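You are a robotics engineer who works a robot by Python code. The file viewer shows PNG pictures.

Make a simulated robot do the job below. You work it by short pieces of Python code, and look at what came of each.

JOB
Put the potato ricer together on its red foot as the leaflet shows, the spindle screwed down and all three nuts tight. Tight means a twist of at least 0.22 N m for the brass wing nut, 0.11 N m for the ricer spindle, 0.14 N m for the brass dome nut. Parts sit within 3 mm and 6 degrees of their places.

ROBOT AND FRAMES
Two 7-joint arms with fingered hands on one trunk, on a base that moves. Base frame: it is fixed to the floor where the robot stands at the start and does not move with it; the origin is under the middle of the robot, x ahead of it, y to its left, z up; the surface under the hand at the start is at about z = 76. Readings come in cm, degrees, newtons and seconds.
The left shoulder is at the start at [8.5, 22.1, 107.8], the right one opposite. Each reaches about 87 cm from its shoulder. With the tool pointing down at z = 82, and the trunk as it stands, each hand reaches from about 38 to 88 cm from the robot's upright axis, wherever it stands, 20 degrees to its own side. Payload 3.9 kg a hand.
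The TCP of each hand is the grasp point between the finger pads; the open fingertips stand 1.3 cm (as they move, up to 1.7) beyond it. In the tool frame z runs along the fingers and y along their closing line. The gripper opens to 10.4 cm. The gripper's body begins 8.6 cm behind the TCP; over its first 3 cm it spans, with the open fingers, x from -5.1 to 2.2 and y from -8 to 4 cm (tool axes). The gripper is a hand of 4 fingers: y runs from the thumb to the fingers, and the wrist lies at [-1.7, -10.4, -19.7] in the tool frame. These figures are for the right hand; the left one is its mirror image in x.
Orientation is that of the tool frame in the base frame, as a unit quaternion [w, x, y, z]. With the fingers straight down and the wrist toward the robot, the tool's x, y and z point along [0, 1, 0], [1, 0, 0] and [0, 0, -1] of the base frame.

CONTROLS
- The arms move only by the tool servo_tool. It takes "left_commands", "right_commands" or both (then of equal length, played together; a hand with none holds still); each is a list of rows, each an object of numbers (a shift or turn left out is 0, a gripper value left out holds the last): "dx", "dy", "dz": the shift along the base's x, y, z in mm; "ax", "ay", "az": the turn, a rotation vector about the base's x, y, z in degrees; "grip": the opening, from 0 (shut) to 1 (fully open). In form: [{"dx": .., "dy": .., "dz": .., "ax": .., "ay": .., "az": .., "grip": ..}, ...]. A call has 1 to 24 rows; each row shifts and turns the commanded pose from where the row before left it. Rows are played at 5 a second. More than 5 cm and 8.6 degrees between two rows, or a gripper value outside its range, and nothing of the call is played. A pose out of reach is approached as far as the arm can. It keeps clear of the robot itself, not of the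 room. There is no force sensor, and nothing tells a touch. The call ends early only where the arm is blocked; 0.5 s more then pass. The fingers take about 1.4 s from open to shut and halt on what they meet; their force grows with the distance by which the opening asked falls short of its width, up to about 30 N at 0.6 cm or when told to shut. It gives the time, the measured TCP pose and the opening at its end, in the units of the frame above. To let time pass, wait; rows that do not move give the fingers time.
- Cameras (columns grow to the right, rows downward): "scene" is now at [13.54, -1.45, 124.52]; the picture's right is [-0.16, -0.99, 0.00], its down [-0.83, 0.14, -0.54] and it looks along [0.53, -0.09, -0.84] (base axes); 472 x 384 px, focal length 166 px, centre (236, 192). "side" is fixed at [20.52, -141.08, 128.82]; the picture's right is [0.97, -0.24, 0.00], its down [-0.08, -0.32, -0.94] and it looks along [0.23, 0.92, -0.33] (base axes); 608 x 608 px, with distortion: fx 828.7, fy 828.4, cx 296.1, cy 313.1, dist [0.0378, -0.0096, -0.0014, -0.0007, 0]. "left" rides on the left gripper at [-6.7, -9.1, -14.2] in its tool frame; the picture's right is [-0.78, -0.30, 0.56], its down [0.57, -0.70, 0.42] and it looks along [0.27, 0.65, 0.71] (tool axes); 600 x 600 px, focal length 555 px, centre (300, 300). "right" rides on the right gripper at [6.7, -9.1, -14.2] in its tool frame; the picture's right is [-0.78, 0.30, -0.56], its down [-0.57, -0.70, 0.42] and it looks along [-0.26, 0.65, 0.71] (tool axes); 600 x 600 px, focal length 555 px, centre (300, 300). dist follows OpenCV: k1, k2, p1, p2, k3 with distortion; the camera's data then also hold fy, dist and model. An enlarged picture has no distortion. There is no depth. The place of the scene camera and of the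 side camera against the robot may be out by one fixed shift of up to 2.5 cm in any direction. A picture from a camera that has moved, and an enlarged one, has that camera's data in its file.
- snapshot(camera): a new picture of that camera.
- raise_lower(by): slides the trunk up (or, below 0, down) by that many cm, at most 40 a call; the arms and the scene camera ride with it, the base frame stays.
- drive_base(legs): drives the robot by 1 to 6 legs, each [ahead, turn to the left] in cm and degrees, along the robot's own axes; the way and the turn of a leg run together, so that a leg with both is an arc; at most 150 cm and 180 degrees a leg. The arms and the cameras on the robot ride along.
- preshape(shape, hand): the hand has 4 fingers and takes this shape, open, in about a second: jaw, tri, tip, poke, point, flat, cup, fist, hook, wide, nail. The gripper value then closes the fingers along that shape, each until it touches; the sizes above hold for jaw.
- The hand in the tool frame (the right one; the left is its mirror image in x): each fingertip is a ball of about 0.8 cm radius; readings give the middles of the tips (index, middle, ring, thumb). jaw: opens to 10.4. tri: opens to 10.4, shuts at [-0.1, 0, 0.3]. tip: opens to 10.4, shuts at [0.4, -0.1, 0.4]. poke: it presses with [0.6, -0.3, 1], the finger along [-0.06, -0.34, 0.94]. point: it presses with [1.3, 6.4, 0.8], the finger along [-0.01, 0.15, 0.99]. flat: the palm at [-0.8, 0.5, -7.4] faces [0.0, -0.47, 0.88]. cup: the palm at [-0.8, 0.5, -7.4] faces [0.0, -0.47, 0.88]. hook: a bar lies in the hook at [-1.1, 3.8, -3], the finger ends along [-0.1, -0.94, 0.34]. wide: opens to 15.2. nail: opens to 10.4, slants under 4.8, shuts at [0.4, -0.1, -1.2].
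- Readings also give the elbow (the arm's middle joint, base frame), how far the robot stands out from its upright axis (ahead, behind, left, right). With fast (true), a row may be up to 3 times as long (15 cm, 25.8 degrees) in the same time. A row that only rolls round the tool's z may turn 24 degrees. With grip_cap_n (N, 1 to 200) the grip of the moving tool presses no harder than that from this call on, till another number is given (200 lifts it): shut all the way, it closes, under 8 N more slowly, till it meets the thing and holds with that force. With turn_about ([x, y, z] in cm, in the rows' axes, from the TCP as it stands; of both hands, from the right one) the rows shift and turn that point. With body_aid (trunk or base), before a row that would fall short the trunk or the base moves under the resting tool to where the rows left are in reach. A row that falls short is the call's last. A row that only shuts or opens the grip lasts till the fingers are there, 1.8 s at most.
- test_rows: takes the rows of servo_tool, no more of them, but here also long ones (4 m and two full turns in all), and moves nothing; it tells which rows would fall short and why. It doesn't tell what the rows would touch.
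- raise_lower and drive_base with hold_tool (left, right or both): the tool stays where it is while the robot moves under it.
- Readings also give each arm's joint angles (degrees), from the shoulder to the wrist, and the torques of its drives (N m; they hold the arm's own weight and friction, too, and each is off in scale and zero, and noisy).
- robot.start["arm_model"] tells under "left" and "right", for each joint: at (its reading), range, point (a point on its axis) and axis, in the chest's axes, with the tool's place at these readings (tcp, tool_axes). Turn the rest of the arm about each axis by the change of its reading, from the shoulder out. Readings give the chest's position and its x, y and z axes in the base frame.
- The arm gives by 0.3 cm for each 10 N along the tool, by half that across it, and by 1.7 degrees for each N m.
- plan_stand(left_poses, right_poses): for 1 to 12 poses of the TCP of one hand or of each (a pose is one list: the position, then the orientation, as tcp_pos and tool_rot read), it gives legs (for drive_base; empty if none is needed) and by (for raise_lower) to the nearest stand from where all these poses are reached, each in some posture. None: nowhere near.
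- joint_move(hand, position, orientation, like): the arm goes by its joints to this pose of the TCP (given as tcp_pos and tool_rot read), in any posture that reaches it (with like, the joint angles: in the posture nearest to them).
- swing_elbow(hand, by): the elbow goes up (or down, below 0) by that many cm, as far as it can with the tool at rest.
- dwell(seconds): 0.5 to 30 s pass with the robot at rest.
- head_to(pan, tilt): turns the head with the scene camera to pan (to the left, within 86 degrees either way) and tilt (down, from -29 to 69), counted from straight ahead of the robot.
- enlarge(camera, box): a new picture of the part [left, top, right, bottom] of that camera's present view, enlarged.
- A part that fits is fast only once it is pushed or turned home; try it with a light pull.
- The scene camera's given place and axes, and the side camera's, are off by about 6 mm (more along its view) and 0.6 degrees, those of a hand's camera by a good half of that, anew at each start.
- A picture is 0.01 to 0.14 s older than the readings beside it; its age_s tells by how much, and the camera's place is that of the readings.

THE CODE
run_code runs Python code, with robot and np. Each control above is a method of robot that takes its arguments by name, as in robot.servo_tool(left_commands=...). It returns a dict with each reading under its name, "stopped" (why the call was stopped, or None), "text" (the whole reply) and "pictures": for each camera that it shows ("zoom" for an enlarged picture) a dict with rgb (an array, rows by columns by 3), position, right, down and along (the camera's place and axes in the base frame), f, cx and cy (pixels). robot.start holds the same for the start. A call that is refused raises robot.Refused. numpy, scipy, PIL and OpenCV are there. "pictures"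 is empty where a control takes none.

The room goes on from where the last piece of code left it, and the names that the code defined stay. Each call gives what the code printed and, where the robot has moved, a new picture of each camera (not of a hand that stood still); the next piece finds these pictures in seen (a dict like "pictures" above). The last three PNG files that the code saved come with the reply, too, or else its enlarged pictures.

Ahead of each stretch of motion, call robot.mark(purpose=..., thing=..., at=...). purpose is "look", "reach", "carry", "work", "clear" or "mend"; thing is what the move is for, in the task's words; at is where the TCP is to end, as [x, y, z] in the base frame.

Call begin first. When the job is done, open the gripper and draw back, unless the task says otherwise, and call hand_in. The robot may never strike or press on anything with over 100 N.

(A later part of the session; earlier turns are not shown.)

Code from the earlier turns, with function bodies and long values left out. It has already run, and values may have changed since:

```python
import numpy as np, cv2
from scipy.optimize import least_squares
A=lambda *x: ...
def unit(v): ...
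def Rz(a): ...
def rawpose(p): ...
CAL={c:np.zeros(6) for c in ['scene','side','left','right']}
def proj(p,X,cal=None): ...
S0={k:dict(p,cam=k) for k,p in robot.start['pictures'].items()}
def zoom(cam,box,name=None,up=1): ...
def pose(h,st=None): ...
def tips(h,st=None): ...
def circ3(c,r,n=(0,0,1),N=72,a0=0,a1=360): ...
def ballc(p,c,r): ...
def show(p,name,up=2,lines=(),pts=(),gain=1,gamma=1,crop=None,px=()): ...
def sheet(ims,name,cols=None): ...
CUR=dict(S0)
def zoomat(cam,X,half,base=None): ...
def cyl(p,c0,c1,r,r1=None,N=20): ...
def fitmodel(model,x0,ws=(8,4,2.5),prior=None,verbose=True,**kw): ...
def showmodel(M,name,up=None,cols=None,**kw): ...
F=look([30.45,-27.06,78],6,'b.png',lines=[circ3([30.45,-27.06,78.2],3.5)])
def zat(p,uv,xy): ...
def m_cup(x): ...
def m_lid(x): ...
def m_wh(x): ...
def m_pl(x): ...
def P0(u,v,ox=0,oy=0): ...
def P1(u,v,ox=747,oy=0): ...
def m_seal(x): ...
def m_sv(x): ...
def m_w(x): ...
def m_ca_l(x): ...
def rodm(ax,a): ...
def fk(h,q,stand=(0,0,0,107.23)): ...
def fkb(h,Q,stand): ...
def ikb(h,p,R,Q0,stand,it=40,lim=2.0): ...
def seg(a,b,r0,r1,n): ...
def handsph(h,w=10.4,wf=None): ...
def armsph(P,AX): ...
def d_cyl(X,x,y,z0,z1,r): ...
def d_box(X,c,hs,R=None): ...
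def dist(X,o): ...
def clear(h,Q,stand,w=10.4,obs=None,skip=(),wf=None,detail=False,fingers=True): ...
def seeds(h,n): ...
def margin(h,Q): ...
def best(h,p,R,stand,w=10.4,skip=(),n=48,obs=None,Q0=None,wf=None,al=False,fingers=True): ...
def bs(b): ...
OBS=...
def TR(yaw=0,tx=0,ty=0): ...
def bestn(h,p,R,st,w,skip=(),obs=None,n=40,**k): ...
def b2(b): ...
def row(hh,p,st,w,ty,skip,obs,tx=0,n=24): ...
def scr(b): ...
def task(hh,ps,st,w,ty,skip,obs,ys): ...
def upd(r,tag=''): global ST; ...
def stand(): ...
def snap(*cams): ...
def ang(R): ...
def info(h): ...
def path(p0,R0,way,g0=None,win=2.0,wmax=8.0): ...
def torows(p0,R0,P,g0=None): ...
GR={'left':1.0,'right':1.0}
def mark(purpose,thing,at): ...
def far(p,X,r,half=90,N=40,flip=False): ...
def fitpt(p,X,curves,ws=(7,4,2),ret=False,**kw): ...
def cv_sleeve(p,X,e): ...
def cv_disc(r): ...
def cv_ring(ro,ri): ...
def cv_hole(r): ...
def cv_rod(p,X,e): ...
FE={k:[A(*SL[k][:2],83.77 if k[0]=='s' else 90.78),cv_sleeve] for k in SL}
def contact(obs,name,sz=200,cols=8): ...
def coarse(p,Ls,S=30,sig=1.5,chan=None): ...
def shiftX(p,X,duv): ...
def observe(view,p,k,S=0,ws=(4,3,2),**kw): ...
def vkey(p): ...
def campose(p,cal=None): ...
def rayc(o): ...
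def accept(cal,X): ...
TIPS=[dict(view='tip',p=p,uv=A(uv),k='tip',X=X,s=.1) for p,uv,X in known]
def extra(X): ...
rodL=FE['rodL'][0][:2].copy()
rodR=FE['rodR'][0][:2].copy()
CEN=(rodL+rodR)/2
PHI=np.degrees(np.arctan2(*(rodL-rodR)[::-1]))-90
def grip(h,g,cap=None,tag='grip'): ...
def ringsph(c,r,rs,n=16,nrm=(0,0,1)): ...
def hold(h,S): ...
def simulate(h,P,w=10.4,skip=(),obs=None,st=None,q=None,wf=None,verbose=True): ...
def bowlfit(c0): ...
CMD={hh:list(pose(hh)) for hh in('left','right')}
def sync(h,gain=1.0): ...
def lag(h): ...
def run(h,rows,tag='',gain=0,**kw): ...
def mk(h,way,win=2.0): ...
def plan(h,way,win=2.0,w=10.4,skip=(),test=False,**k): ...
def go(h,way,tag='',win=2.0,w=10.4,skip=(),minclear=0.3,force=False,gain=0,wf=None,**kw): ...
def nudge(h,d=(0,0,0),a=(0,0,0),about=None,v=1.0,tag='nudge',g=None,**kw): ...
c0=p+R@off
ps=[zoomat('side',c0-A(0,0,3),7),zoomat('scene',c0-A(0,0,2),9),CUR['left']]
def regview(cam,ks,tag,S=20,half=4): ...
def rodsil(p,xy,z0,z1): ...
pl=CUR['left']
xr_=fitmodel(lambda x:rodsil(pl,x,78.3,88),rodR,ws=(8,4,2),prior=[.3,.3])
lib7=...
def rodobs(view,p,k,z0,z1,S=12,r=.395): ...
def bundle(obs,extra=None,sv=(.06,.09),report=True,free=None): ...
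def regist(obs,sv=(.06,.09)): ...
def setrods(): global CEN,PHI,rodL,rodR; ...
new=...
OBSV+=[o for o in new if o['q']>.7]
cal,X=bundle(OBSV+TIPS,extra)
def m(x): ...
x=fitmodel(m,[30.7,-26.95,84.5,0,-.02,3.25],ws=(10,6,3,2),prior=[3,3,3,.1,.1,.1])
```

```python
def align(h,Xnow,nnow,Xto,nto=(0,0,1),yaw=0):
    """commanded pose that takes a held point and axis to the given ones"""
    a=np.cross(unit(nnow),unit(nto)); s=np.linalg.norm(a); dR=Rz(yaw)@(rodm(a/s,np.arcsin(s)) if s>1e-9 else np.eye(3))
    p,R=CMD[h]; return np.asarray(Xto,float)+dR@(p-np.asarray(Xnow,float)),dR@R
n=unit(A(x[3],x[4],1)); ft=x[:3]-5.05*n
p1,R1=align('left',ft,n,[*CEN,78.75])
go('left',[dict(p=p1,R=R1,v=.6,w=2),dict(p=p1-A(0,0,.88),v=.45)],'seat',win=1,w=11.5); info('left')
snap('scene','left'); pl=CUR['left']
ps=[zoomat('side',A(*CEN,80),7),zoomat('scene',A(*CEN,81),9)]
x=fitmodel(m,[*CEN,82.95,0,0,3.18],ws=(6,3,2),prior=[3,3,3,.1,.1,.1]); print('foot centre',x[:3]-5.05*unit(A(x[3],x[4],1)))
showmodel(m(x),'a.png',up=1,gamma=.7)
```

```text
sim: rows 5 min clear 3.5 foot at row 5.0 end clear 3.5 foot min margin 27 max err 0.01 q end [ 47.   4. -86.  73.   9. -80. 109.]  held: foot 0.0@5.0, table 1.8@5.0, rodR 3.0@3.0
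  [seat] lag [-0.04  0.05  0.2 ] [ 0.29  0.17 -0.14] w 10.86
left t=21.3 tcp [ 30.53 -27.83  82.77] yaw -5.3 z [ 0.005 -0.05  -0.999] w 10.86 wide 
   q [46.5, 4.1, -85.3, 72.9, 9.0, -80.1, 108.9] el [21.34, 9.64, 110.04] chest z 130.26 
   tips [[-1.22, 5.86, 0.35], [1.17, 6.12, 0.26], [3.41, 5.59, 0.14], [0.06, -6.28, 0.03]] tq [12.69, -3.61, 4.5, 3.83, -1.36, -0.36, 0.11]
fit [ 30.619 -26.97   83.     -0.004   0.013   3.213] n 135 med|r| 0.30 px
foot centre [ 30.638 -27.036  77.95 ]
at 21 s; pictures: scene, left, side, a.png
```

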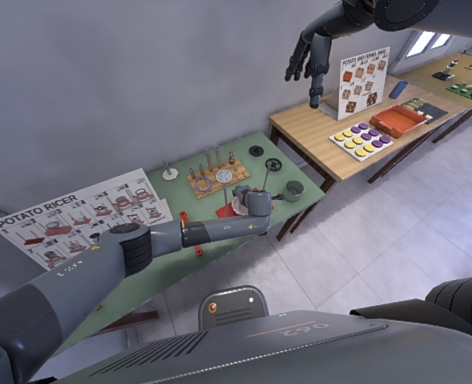

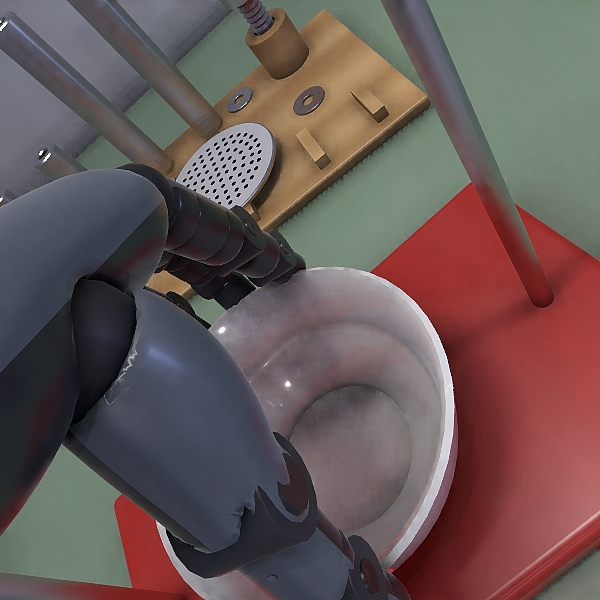

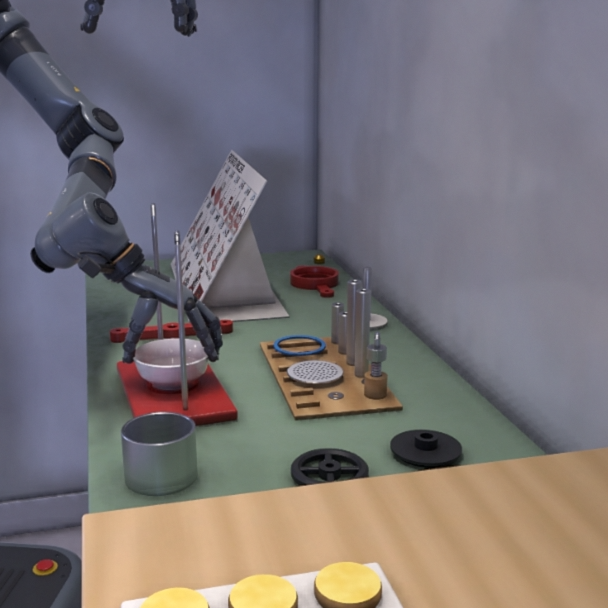

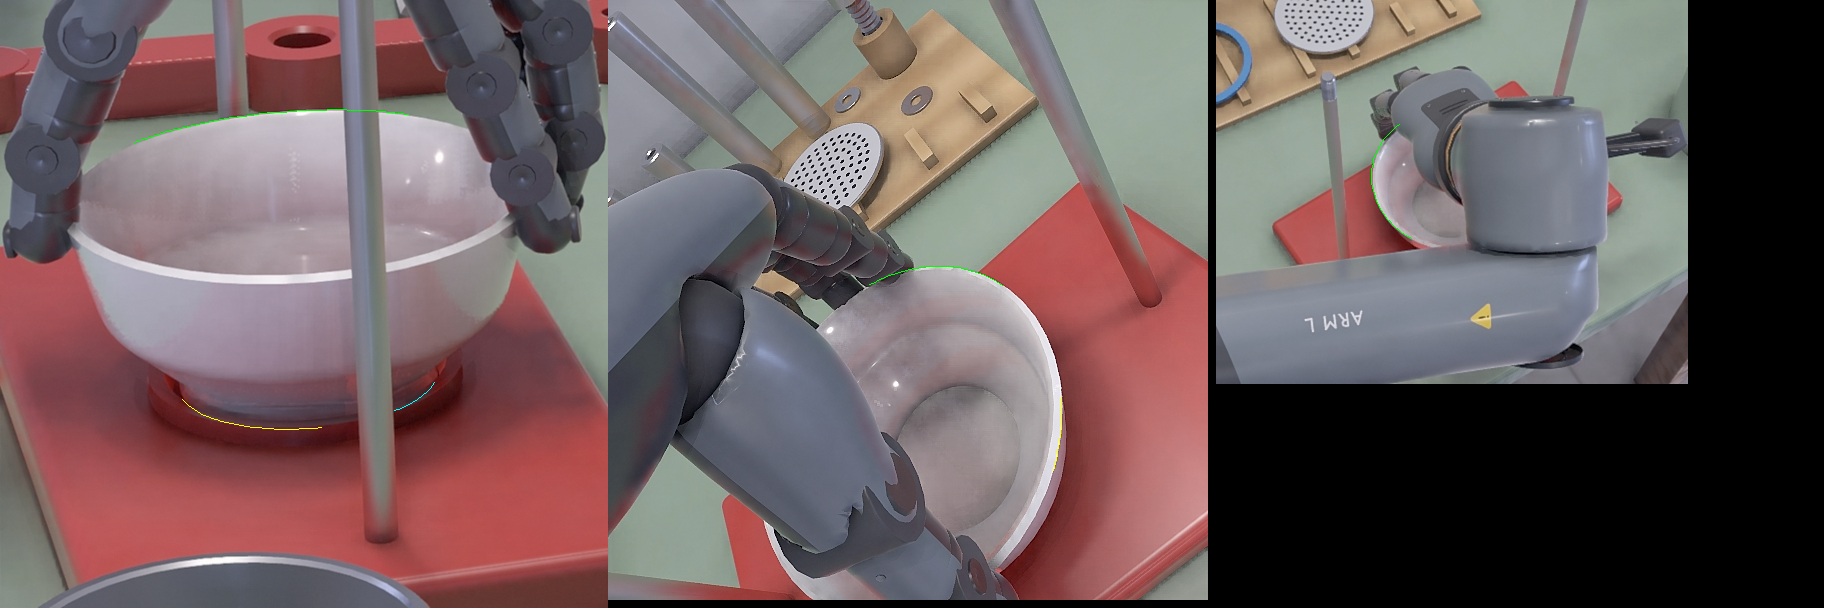

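```python
mark('clear','bowl',CMD['left'][0]+A(0,0,10))
grip('left',.87); hold('left',None); OBS['bowl']=('c',*CEN,77.9,83,5.8); sync('left',.5)
p=CMD['left'][0]; s1=FE['s1'][0]
Rs=TR(10,0,-30)
def tcp_for(X,R,off): return np.asarray(X,float)-R@np.asarray(off,float)
ps1=tcp_for(s1-A(0,0,1.5),Rs,(.05,0,.3))
way=[dict(p=p+A(0,0,5),v=2.5),dict(p=p+A(3,0,15),R=TR(0),g=.7),dict(p=A(48,-24,101),R=TR(5,0,-10)),dict(p=ps1+A(0,0,11),R=Rs)]
rows,o=plan('left',way,w=13,win=2.5,test=True,skip=('bowl',))
print(o[1].round(1)); print(o[0].round())
```

```text
[grip] lag [ 0.06  0.02 -0.04] [ 0.29  0.17 -0.14] w 13.32
sim: rows 16 min clear 3.9 foot at row 0.5 end clear 5.1 leaflet min margin 17 max err 0.00 q end [ 42.  32. -54.  76.  15. -49. 101.] 
test: every row is in reach
[3.9 4.1 4.1 4.1 4.1 4.1 4.2 4.2 4.3 4.5 4.9 5.7 6.2 6.9 7.4 7.9 7.9 8.1 8.1 8.2 8.  7.8 7.2 6.8 6.8 7.2 7.9 8.3 7.1 6.  5.5 5.1]
[[ 47.   4. -85.  74.   9. -80. 109.]
 [ 47.   5. -84.  76.   9. -82. 108.]
 [ 48.   6. -82.  80.  10. -86. 107.]
 [ 50.   7. -79.  83.  12. -90. 105.]
 [ 52.   7. -76.  85.  15. -95. 103.]
 [ 54.   8. -72.  86.  17. -98. 102.]
 [ 55.  10. -69.  87.  18. -97. 100.]
 [ 55.  13. -66.  86.  18. -94.  99.]
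 [ 56.  16. -64.  85.  19. -90.  98.]
 [ 55.  19. -62.  85.  19. -85.  97.]
 [ 53.  23. -60.  84.  19. -80.  98.]
 [ 49.  26. -59.  84.  17. -72.  99.]
 [ 46.  29. -57.  82.  16. -64. 100.]
 [ 44.  31. -56.  80.  16. -57. 101.]
 [ 42.  32. -55.  77.  15. -52. 101.]
 [ 42.  32. -54.  76.  15. -49. 101.]]
at 23 s; pictures: scene, left, side
```

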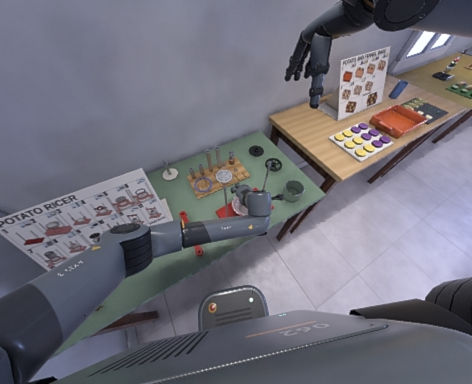

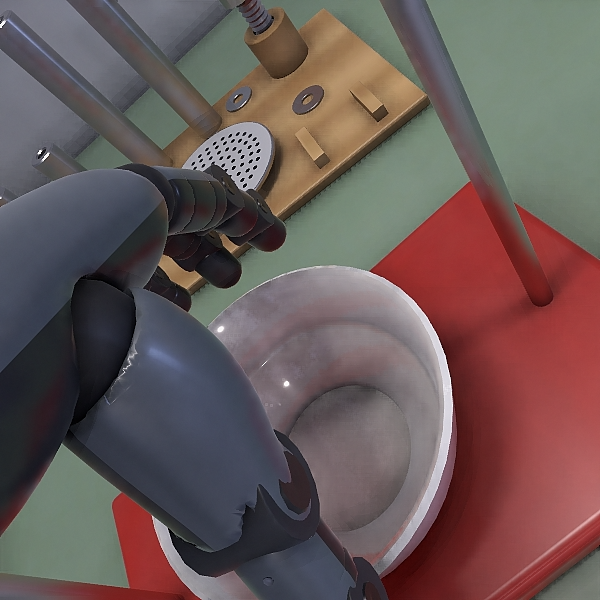

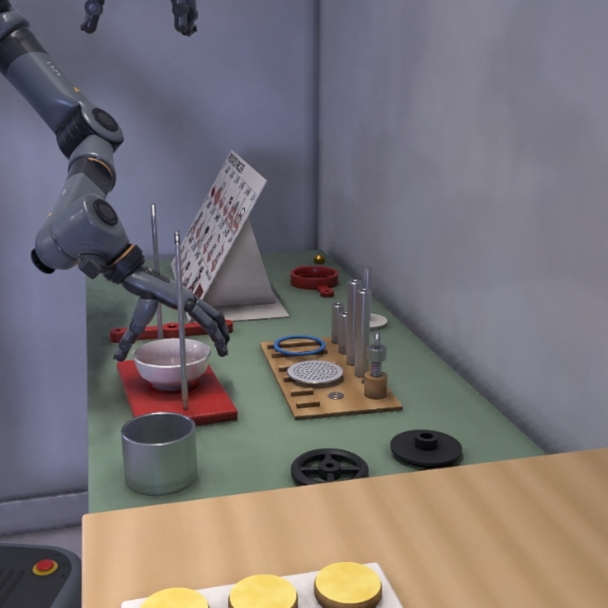

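```python
mark('reach','short sleeve',ps1)
go('left',way,'to s1',w=13,win=2.5,skip=('bowl',),gain=.5)
upd(robot.preshape(shape='tri',hand='left')); GR['left']=1.0; info('left')
snap('scene','left')
rows,o=plan('left',[dict(p=ps1+A(0,0,4),g=.42,v=2.5),dict(p=ps1,v=1.5)],w=4.4,skip=('s1',),win=1.5); print(o[1].round(1),o[2][-1])
b=observe('side',zoomat('side',A(*CEN,81),7),'bowl') if False else None
ps=[zoomat('side',A(*CEN,80),7),zoomat('side',pose('left')[0]+A(-3,0,6),14)]
xb2=fitmodel(lambda x:[(ps[0],circ3([x[0],x[1],x[2]],5.76,N=60,a0=10,a1=170))],[*CEN,83],prior=[3,.01,3]); print(xb2[:2]-CEN)
sheet([show(ps[0],None,1,gamma=.7),show(ps[1],None,1,[ballc(ps[1],t,.8) for t in tips('left')],gamma=.7)],'a.png')
```

```text
sim: rows 16 min clear 3.9 foot at row 0.5 end clear 5.1 leaflet min margin 17 max err 0.00 q end [ 42.  32. -54.  76.  15. -49. 101.] 
  [to s1] lag [0.01 0.08 0.11] [0.26 0.29 0.1 ] w 10.63
left t=27.1 tcp [ 60.21 -13.52  93.77] yaw 10.1 z [ 0.083 -0.488 -0.869] w 10.09 tri 
   q [42.2, 32.9, -54.9, 76.6, 15.7, -49.9, 101.9] el [26.75, 23.21, 113.24] chest z 130.23 
   tips [[-1.21, 5.83, 0.32], [1.09, 6.0, 0.46], [2.99, -0.69, -5.09], [-0.11, -5.96, 0.13]] tq [16.74, 3.48, 5.77, 4.61, -1.19, 0.46, 0.1]
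sim: rows 7 min clear 3.0 leaflet at row 7.0 end clear 3.0 leaflet min margin 45 max err 0.00 q end [ 41.  22. -59.  53.   6. -33. 108.] 
[4.9 4.7 4.1 3.7 3.3 3.2 3.1 3.  3.  3.  3.  3.  3.  3. ] leaflet
fit [ 30.65  -27.053  82.943] n 56 med|r| 0.51 px
[0.074 0.   ]
at 27 s; pictures: scene, left, side, a.png
```

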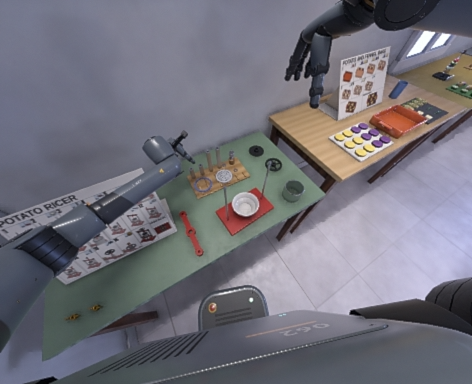

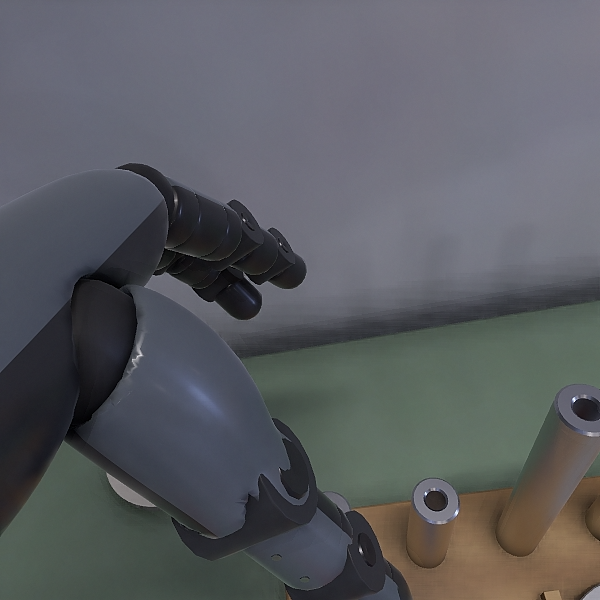

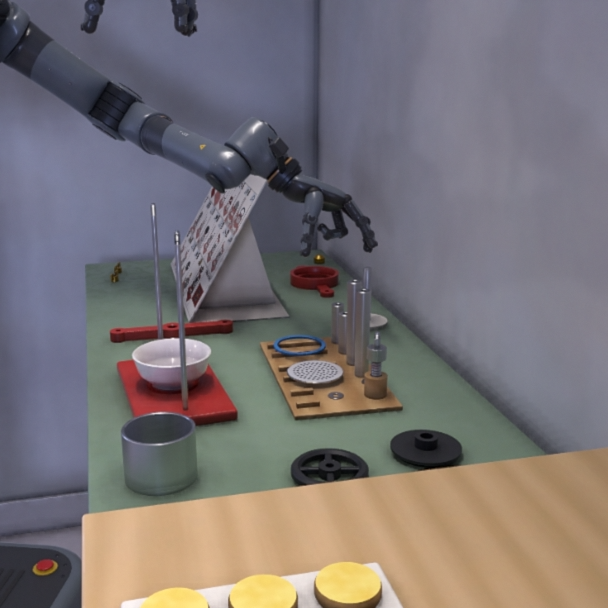

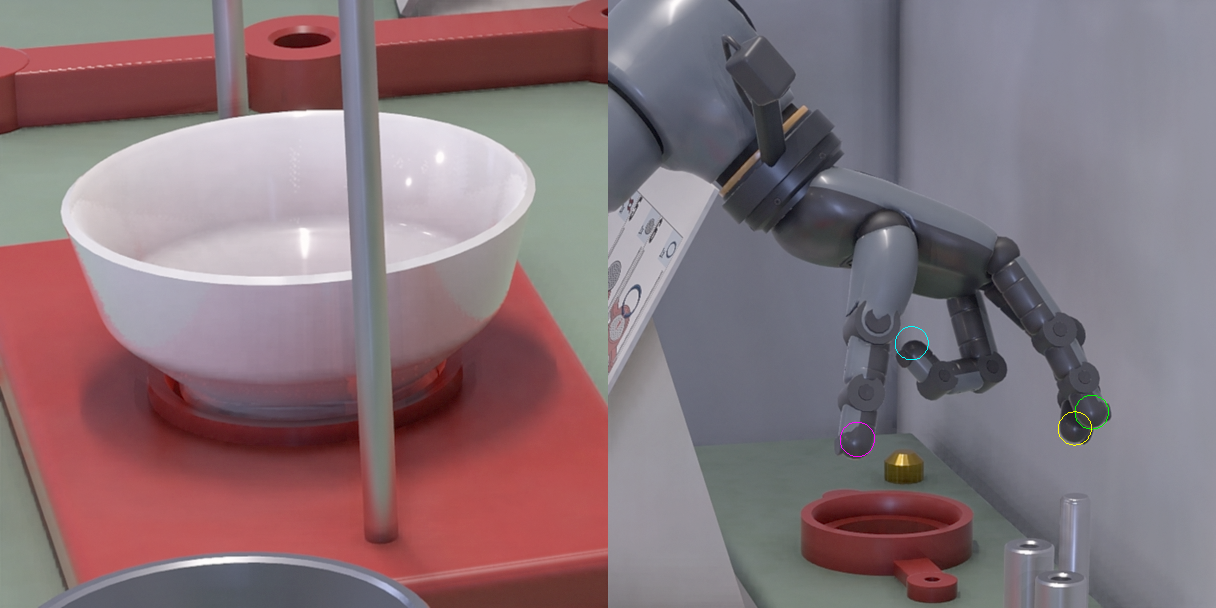

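```python
MOUNT={'left':[],'right':[]}
def mount(h):
    p,R=pose(h); c,C=rawpose(CUR[h]); MOUNT[h].append(np.r_[(c-p)@R,ang(R.T@C)])
for hh in('left','right'):
    p,R=pose(hh,robot.start); c,C=rawpose(S0[hh]); MOUNT[hh].append(np.r_[(c-p)@R,ang(R.T@C)])
snap('right'); mount('left'); mount('right'); print(MOUNT)
new=regview('left',['s2','l1'],'l4',half=3); OBSV+=[o for o in new if o['q']>.7]
go('left',[dict(p=ps1+A(0,0,4),g=.42,v=2.5),dict(p=ps1,v=1.5)],'down',w=4.4,skip=('s1',),win=1.5,gain=.5); info('left')
snap('scene','left'); mount('left'); print(MOUNT['left'][-1])
new=regview('left',['s1','s2'],'l5',half=2.5)
ps=[zoomat('side',s1,5),zoomat('left',s1,5)]
sheet([show(q,None,1,[ballc(q,t,.8) for t in tips('left')]+[circ3(s1,1.09)],gamma=.7) for q in ps],'a.png')
print('tips',tips('left')-s1)
```

```text
{'left': [array([  -6.706,   -9.061,  -14.08 ,  -36.094,  -47.015, -140.019]), array([  -6.724,   -9.061,  -14.022,  -36.026,  -47.164, -139.817])], 'right': [array([  6.764,  -9.219, -14.161, -36.068,  47.016, 139.802]), array([  6.805,  -8.908, -14.137, -36.054,  46.975, 139.867])]}
   l4 s2 [ 0.057 -0.015  0.023] 0.84
   l4 l1 [0.049 0.024 0.011] 0.51
sim: rows 7 min clear 3.0 leaflet at row 7.0 end clear 3.0 leaflet min margin 45 max err 0.00 q end [ 41.  22. -59.  53.   6. -33. 108.] 
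  [down] lag [-0.03 -0.1  -0.17] [0.13 0.15 0.05] w 4.27
left t=29.0 tcp [ 60.19 -13.69  82.5 ] yaw 10.1 z [ 0.083 -0.488 -0.869] w 4.27 tri 
   q [40.4, 21.5, -58.6, 52.5, 6.0, -33.4, 107.7] el [24.55, 18.47, 110.58] chest z 130.22 
   tips [[-0.87, 2.78, 0.32], [1.1, 2.76, 0.35], [3.0, -0.71, -5.55], [0.0, -2.97, 0.26]] tq [16.56, 2.25, 4.11, 4.52, -0.95, 0.36, 0.13]
[  -6.803   -9.034  -14.254  -35.959  -47.181 -139.815]
   l5 s1 [0.074 0.049 0.048] 0.47
   l5 s2 [0.105 0.043 0.053] 0.82
tips [[ 2.848 -0.407 -1.246]
 [ 2.527  1.259 -2.248]
 [-1.673  5.156  1.951]
 [-2.952 -0.642 -1.601]]
at 29 s; pictures: scene, left, side, a.png
```

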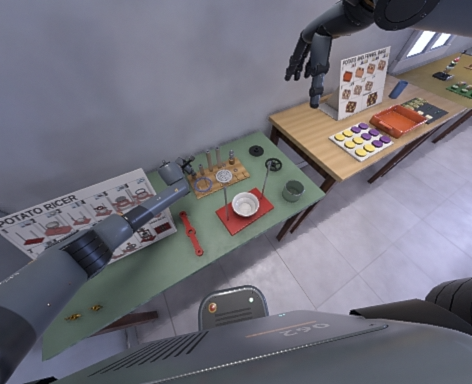

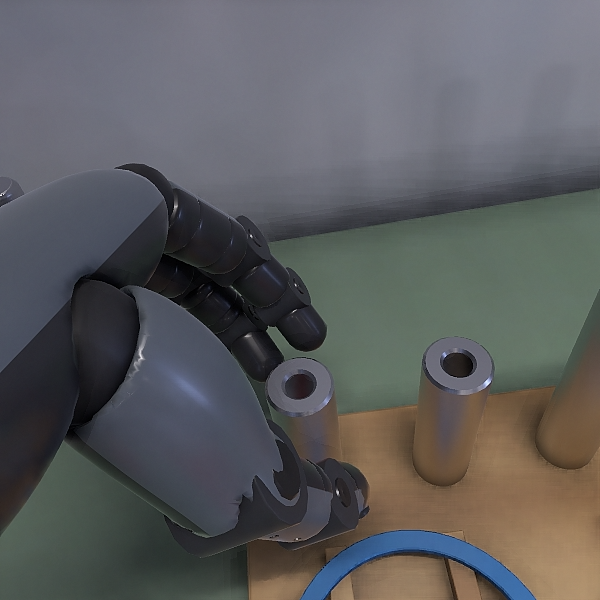

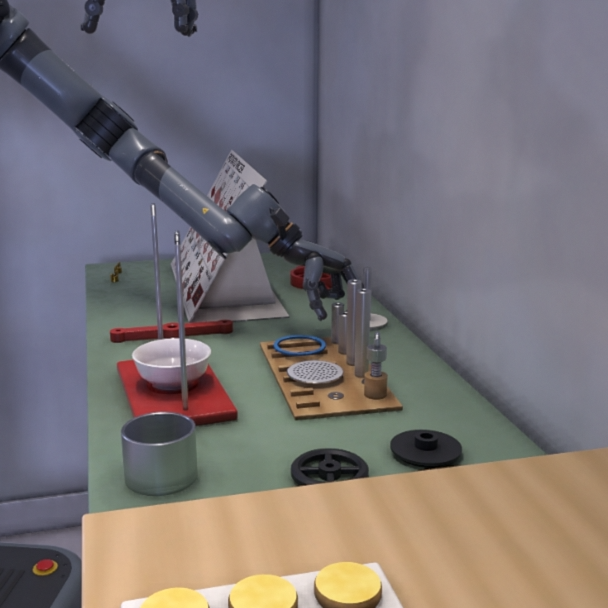

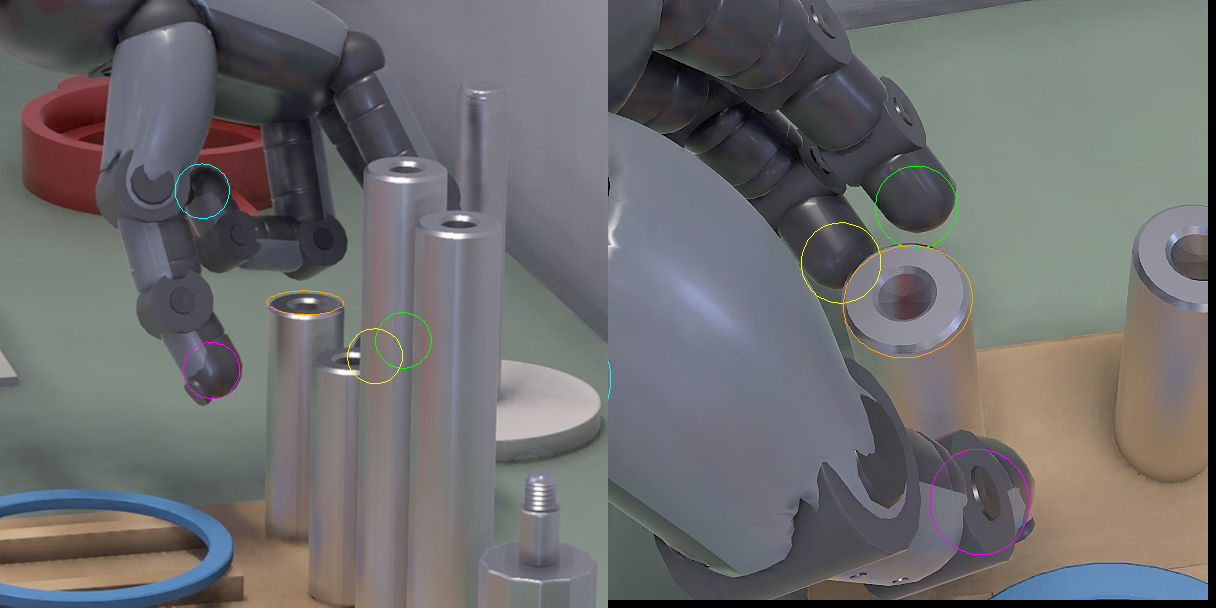

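```python
grip('left',0.0,8); info('left')
OBS.pop('s1'); hold('left',seg(s1-A(0,0,.8),s1-A(0,0,6.2),1.1,1.1,6))
Rr=TR(-20,0,-30)
print('L', ' '.join('%d:%s/%s'%(y,b2(bestn('left',[*rodL,83.5],TR(y,0,-30),stand(),3.4,('rodL',))),b2(bestn('left',[*rodL,110],TR(y,0,-30),stand(),3.4,('rodL',)))) for y in(-60,-45,-30,-15,0,15)))
print('R', ' '.join('%d:%s/%s'%(y,b2(bestn('left',[*rodR,83.5],TR(y,0,-30),stand(),3.4,('rodR',))),b2(bestn('left',[*rodR,110],TR(y,0,-30),stand(),3.4,('rodR',)))) for y in(-90,-75,-60,-45,-30,-15,0)))
snap('left'); q=zoomat('left',s1,4); show(q,'a.png',1,[circ3(s1,1.09)],gamma=.7)
```

```text
[grip] lag [-0.01 -0.05 -0.08] [0.07 0.07 0.02] w 1.49
left t=30.7 tcp [ 60.2  -13.69  82.51] yaw 10.1 z [ 0.083 -0.488 -0.869] w 1.49 tri 
   q [40.4, 21.5, -58.6, 52.6, 6.0, -33.4, 107.7] el [24.55, 18.47, 110.58] chest z 130.21 
   tips [[-0.77, 1.35, 0.42], [1.07, 1.39, 0.34], [3.0, -0.71, -5.55], [-0.01, -1.75, 0.29]] tq [16.35, 2.02, 3.76, 4.16, -1.02, 0.5, 0.19]
L -60: 0.3/44/ 9.9/16 -45: 0.5/41/ 9.9/16 -30: 0.9/41/ 4.8/14 -15: 1.5/41/ 4.9/13 0: 2.1/32/ 5.5/14 15: 2.6/36/ 4.5/13
R -90:  --   / 9.9/37 -75: 0.4/14/ 9.9/20 -60:-0.2/23/ 9.9/51 -45:-0.7/26/ 9.9/36 -30:-0.6/25/ 9.9/41 -15: 1.4/25/ 9.9/34 0: 0.3/24/ 9.9/34
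at 31 s; pictures: scene, left, side, a.png
```

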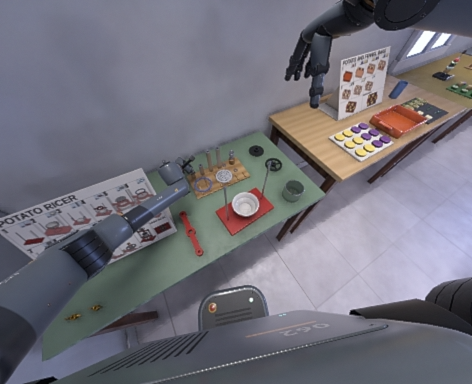

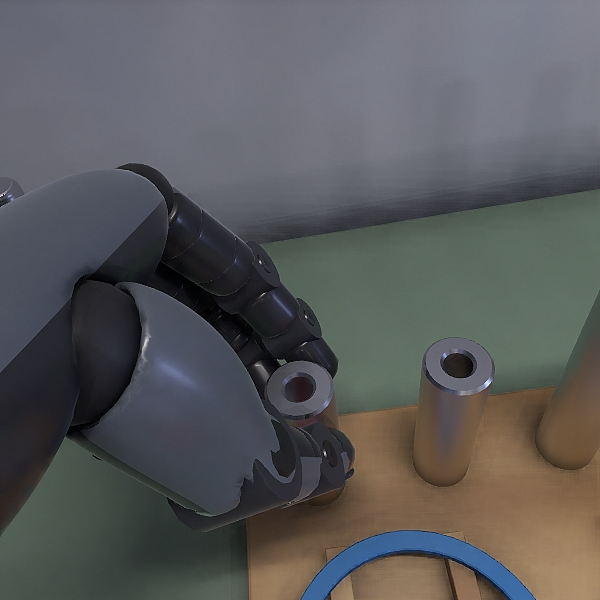

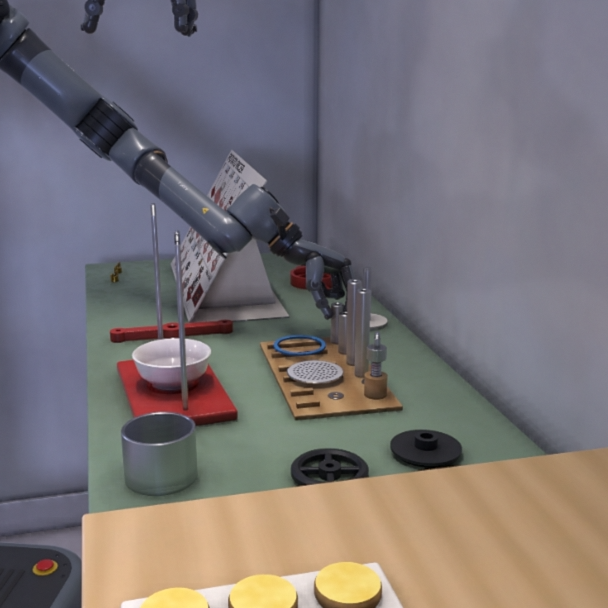

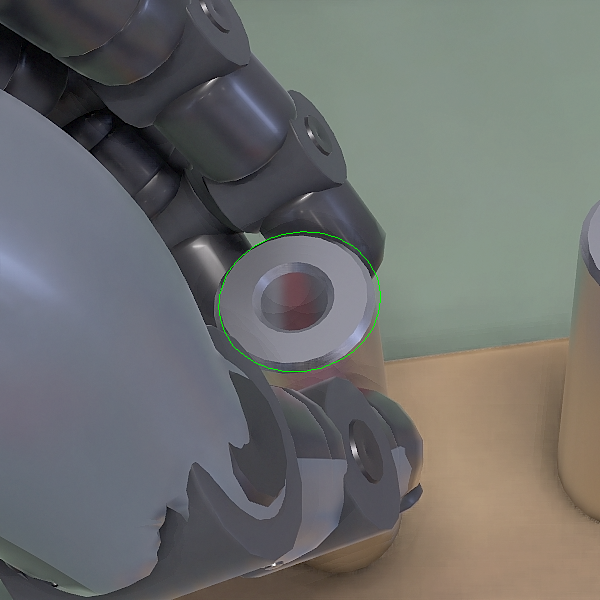

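```python
p,R=CMD['left']; bot=s1-A(0,0,7); 
p1,R1=align('left',bot,(0,0,1),[*rodL,104.1],yaw=-15)
way=[dict(p=p+A(0,0,3),v=1.5),dict(p=p+A(0,0,11),v=3),dict(p=A(46,-17,110),R=Rz(-10)@R),dict(p=p1+A(2,0,1.5),R=R1),dict(p=p1,v=1.5)]
mark('carry','short sleeve',[*rodL,83.6])
go('left',way,'s1 to rod',w=2.2,win=2,wf=(None,None,1),gain=.5); info('left')
snap('scene','left'); mount('left')
B0=A(*rodL,104.1)
ps=[zoomat('side',B0+A(0,0,1.5),5),zoomat('scene',B0+A(0,0,1.5),4),zoomat('left',B0+A(0,0,1),6)]
sheet([show(q,None,600/q['rgb'].shape[0],[circ3(B0,1.09),circ3(B0+A(0,0,7),1.09),circ3([*rodL,103.45],.3)],gamma=.7,crop=None if i!=1 else (44,0,428,384)) for i,q in enumerate(ps)],'a.png')
```

```text
sim: rows 18 min clear 3.0 leaflet at row 0.5 end clear 4.6 rodL min margin 7 max err 0.01 q end [ 39.  38. -61. 137.  12. -91. 110.]  held: board 0.0@0.5, rodL 0.4@18.0, table 0.8@0.5
  [s1 to rod] lag [ 0.13 -0.06 -0.03] [-0.18 -0.07 -0.05] w 1.19
left t=34.7 tcp [ 29.89 -17.58 109.77] yaw -5.0 z [-0.045 -0.497 -0.867] w 1.19 tri 
   q [38.7, 38.3, -60.6, 136.9, 12.0, -91.0, 109.8] el [26.04, 26.55, 113.31] chest z 130.37 
   tips [[-0.79, 1.36, 0.41], [1.15, 1.45, 0.54], [2.98, -0.48, -6.48], [-0.04, -1.62, 0.3]] tq [10.44, 1.35, 5.37, 4.46, -1.39, 0.46, 0.08]
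at 35 s; pictures: scene, left, side, a.png
```

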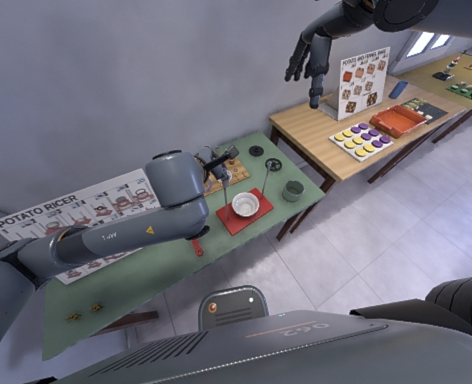

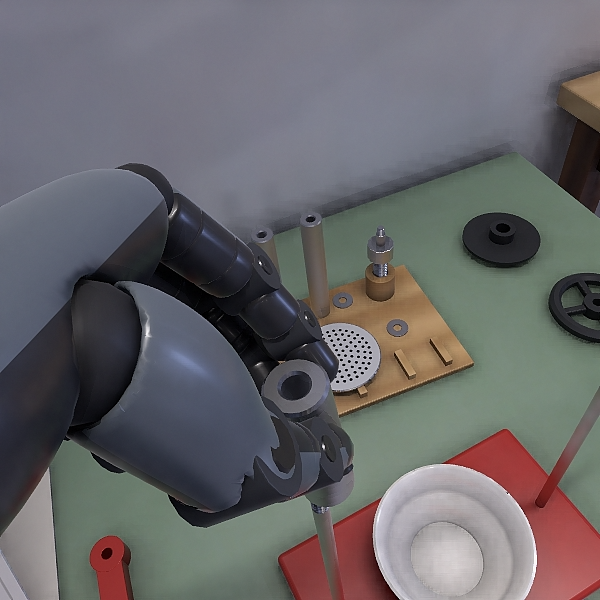

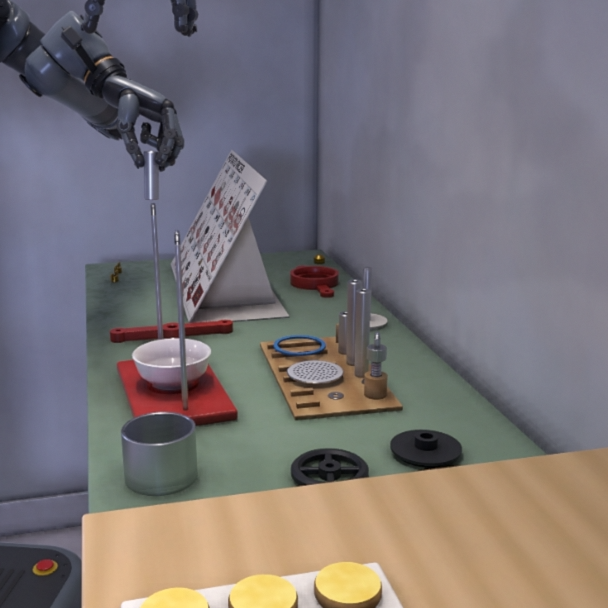

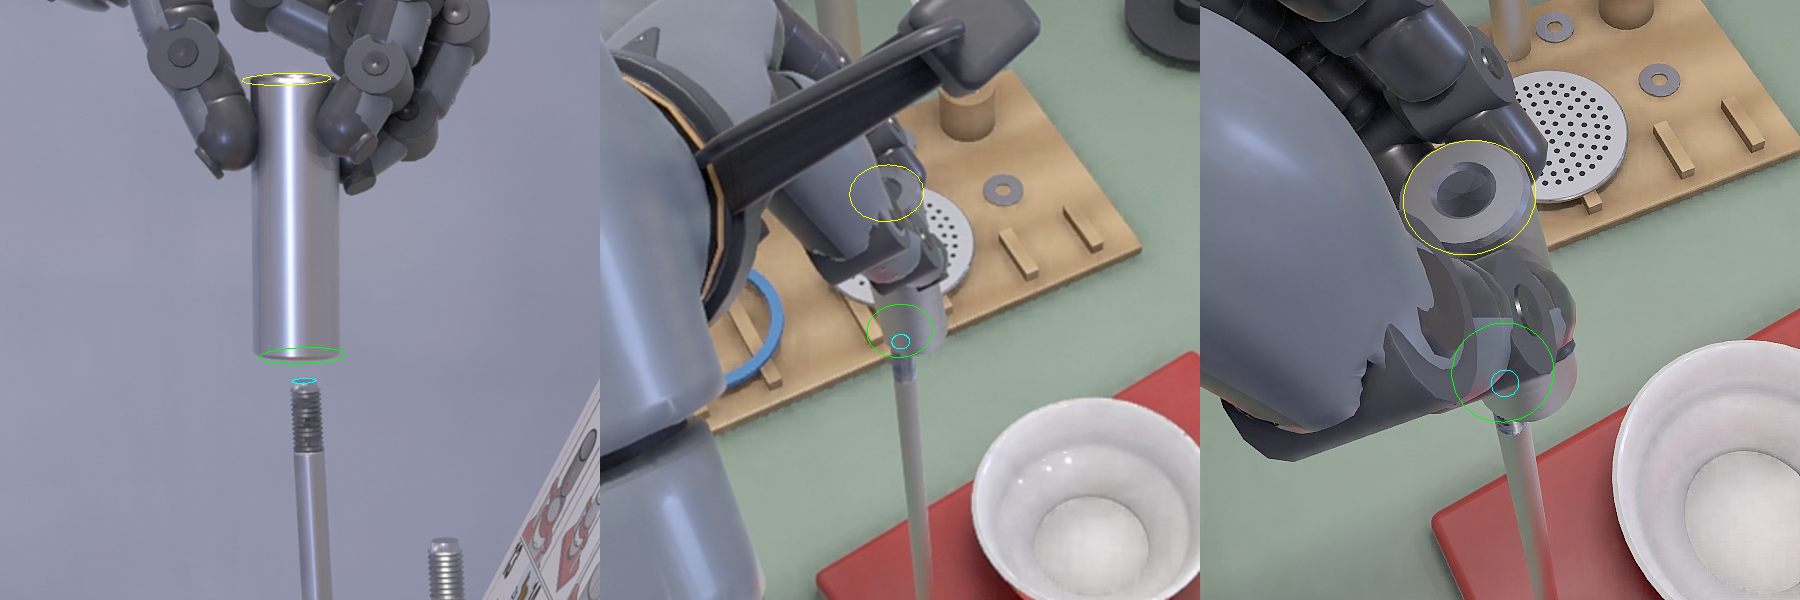

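```python
def rg(cam,ks,rods=(),tag='',S=14,half=3,qmin=.7,add=False):
    ob=[]
    for k in ks:
        try: ob.append(observe(tag,zoomat(cam,FE[k][0],max(half,5.5) if k in('lid','seal','sieve','cup','pl') else half),k,S=S))
        except Exception as e: print('  skip',k,e)
    for k,z0,z1 in rods: ob.append(rodobs(tag,zoomat(cam,A(*FE[k][0][:2],(z0+z1)/2),4),k,z0,z1,S=S))
    print('  ',cam,' '.join('%s %s q%.1f;'%(o['k'],o['d'].round(2),o['q']) for o in ob))
    ob=[o for o in ob if o['q']>=qmin]
    if ob: regist(ob)
    if add: OBSV.extend(ob)
    return ob
rg('scene',['w2','lid','wheel','cup'],[('rodL',96,101),('rodL',82,88)],'sc2',add=True)
rg('left',['w1','w2','lid','l2','b2'],[('rodL',96,101),('rodR',79,85)],'l6',add=True)
def sleevefit(b0,L,ps,sidez=(.3,4.3),left_top=True,scene=True,name='a.png',prior=(1,1,1,.1,.1),ws=(14,8,4,2),n0=(0,0),lbot=True):
    sd,sc_,lf=ps
    def m(x):
        b=A(*x[:3]); n=unit(A(x[3],x[4],1)); M=[(sd,q) for q in cyl(sd,b+n*sidez[0],b+n*sidez[1],1.09)]
        def near(p,c,r,a0,a1):
            d=campose(p)[0]-c; a=np.degrees(np.arctan2(d[1],d[0])); return circ3(c,r,n,N=20,a0=a+a0,a1=a+a1)
        M.append((sd,near(sd,b,1.0,-50,50)))
        if scene: M+=[(sc_,q) for q in cyl(sc_,b+n*.2,b+n*1.8,1.09,N=10)]+[(sc_,near(sc_,b+n*.08,1.09,15,80))]
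        if left_top: M+=[(lf,circ3(b+n*(L-.1),.465,n,N=30,a0=110,a1=250)),(lf,near(lf,b+n*(L-.08),1.09,100,250))]
        if lbot: M.append((lf,near(lf,b+n*.08,1.09,15,80)))
        return M
    x=fitmodel(m,[*b0,*n0],ws=ws,prior=prior)
    ims=[]
    for i,q in enumerate(ps):
        s=q['rgb'].shape; ims.append(show(q,None,600/s[0],[mm[1] for mm in m(x) if mm[0] is q],gamma=.7,crop=(44,0,428,384) if s[1]==472 else None))
    sheet(ims,name)
    return x[:3],unit(A(x[3],x[4],1))
b,n=sleevefit(B0+A(-.25,-.35,.1),7,ps,n0=(.05,.05)); print(b[:2]-rodL,b[2],np.degrees(n[:2]))
```

```text
scene w2 [-0.06  0.03 -0.06] q1.0; lid [-0.05  0.   -0.04] q1.0; wheel [-0.06 -0.   -0.04] q1.0; cup [-0.07  0.02 -0.04] q0.8; rodL [-0. -0. -0.] q0.5; rodL [-0.   -0.01 -0.  ] q0.9;
  view scene [ 0.001 -0.035  0.02   0.026 -0.012 -0.001] worst 0.7 sigma
   left w1 [-0.14 -0.04 -0.1 ] q1.0; w2 [-0.16 -0.04 -0.09] q1.0; lid [-0.19 -0.07 -0.1 ] q1.0; l2 [-0.1  -0.04 -0.1 ] q0.9; b2 [-0.08  0.01 -0.04] q1.0; rodL [0. 0. 0.] q0.9; rodR [-0.12 -0.07  0.  ] q0.9;
  view left [ 0.014 -0.039  0.038  0.083 -0.101 -0.078] worst 0.5 sigma
fit [ 29.589 -18.027 104.203   0.052   0.07 ] n 159 med|r| 0.26 px
[-0.189 -0.443] 104.20315348812647 [2.97  4.019]
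at 35 s; pictures: a.png
```

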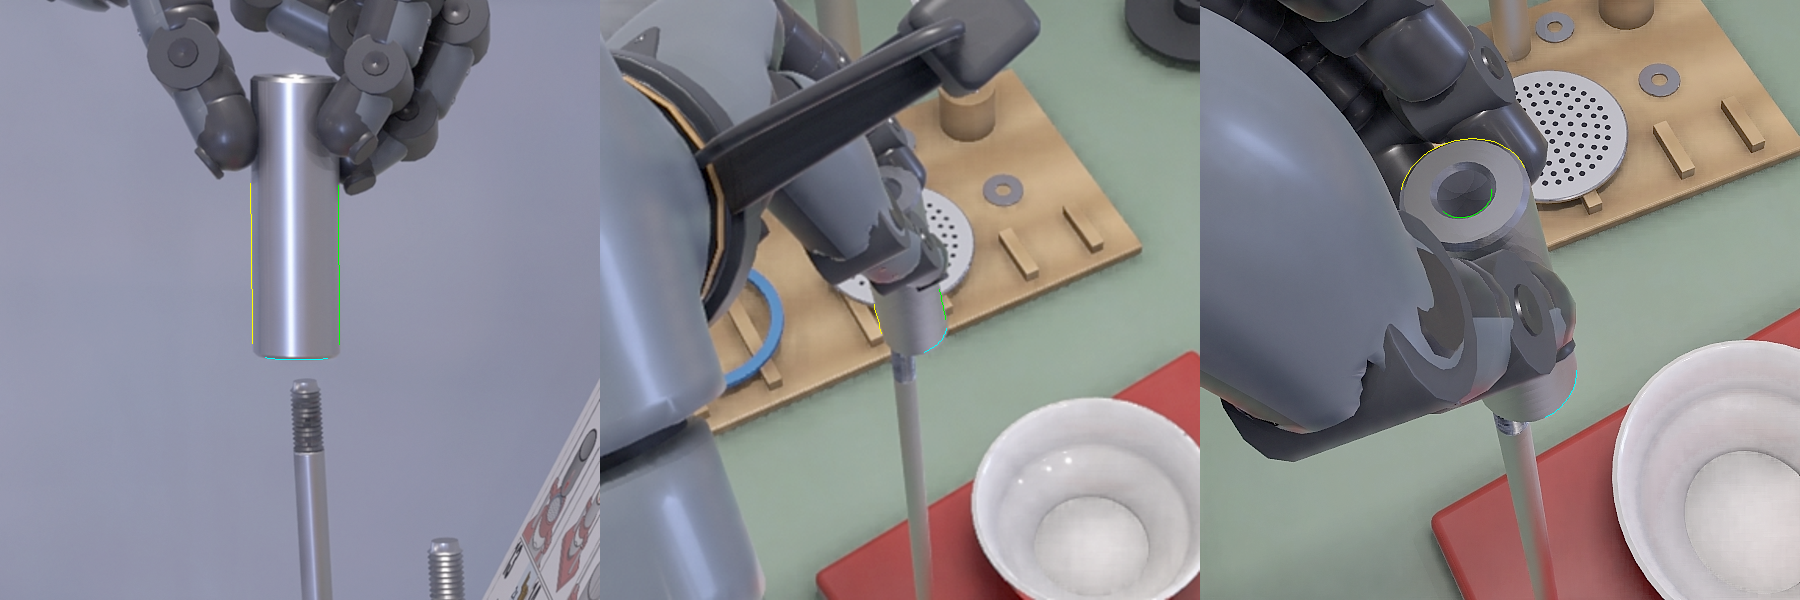

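```python
p1,R1=align('left',b,n,[*rodL,103.75])
go('left',[dict(p=p1,R=R1,v=.5,w=2.5)],'align',win=1,w=2.2,wf=(None,None,1))
snap('scene','left'); mount('left')
rg('scene',['w2','lid','wheel','cup'],[('rodL',82,88)]); rg('left',['w1','w2','lid','b2'],[('rodL',96,101),('rodR',79,85)])
B0=A(*rodL,103.75); ps=[zoomat('side',B0+A(0,0,1.5),5),zoomat('scene',B0+A(0,0,1.5),4),zoomat('left',B0+A(0,0,1),6)]
b,n=sleevefit(B0,7,ps,ws=(8,4,2)); print(b[:2]-rodL,b[2],np.degrees(n[:2]))
```

```text
sim: rows 4 min clear 4.5 rodL at row 4.0 end clear 4.5 rodL min margin 7 max err 0.00 q end [ 41.  37. -64. 136.  11. -95. 109.]  held: rodL -0.0@4.0, rodR 17.6@0.5, bowl 20.8@4.0
  [align] lag [ 0.09 -0.02  0.12] [-0.3   0.21  0.15] w 1.18
   scene w2 [-0.06  0.03 -0.06] q1.0; lid [-0.04  0.   -0.03] q1.0; wheel [-0.06  0.   -0.04] q1.0; cup [-0.07  0.02 -0.04] q0.8; rodL [0. 0. 0.] q0.9;
  view scene [ 0.005 -0.034  0.022  0.023 -0.01  -0.003] worst 0.8 sigma
   left w1 [-0.21 -0.09 -0.15] q1.0; w2 [-0.24 -0.08 -0.14] q1.0; lid [-0.28 -0.14 -0.13] q1.0; b2 [-0.14 -0.   -0.07] q1.0; rodL [0.   0.03 0.  ] q0.9; rodR [-0.19 -0.12  0.  ] q0.4;
  view left [ 0.035 -0.07   0.076  0.096 -0.19  -0.106] worst 0.8 sigma
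fit [ 29.807 -17.457 103.702   0.013  -0.001] n 152 med|r| 0.43 px
[0.029 0.126] 103.70203090340841 [ 0.761 -0.047]
at 36 s; pictures: scene, left, side, a.png
```

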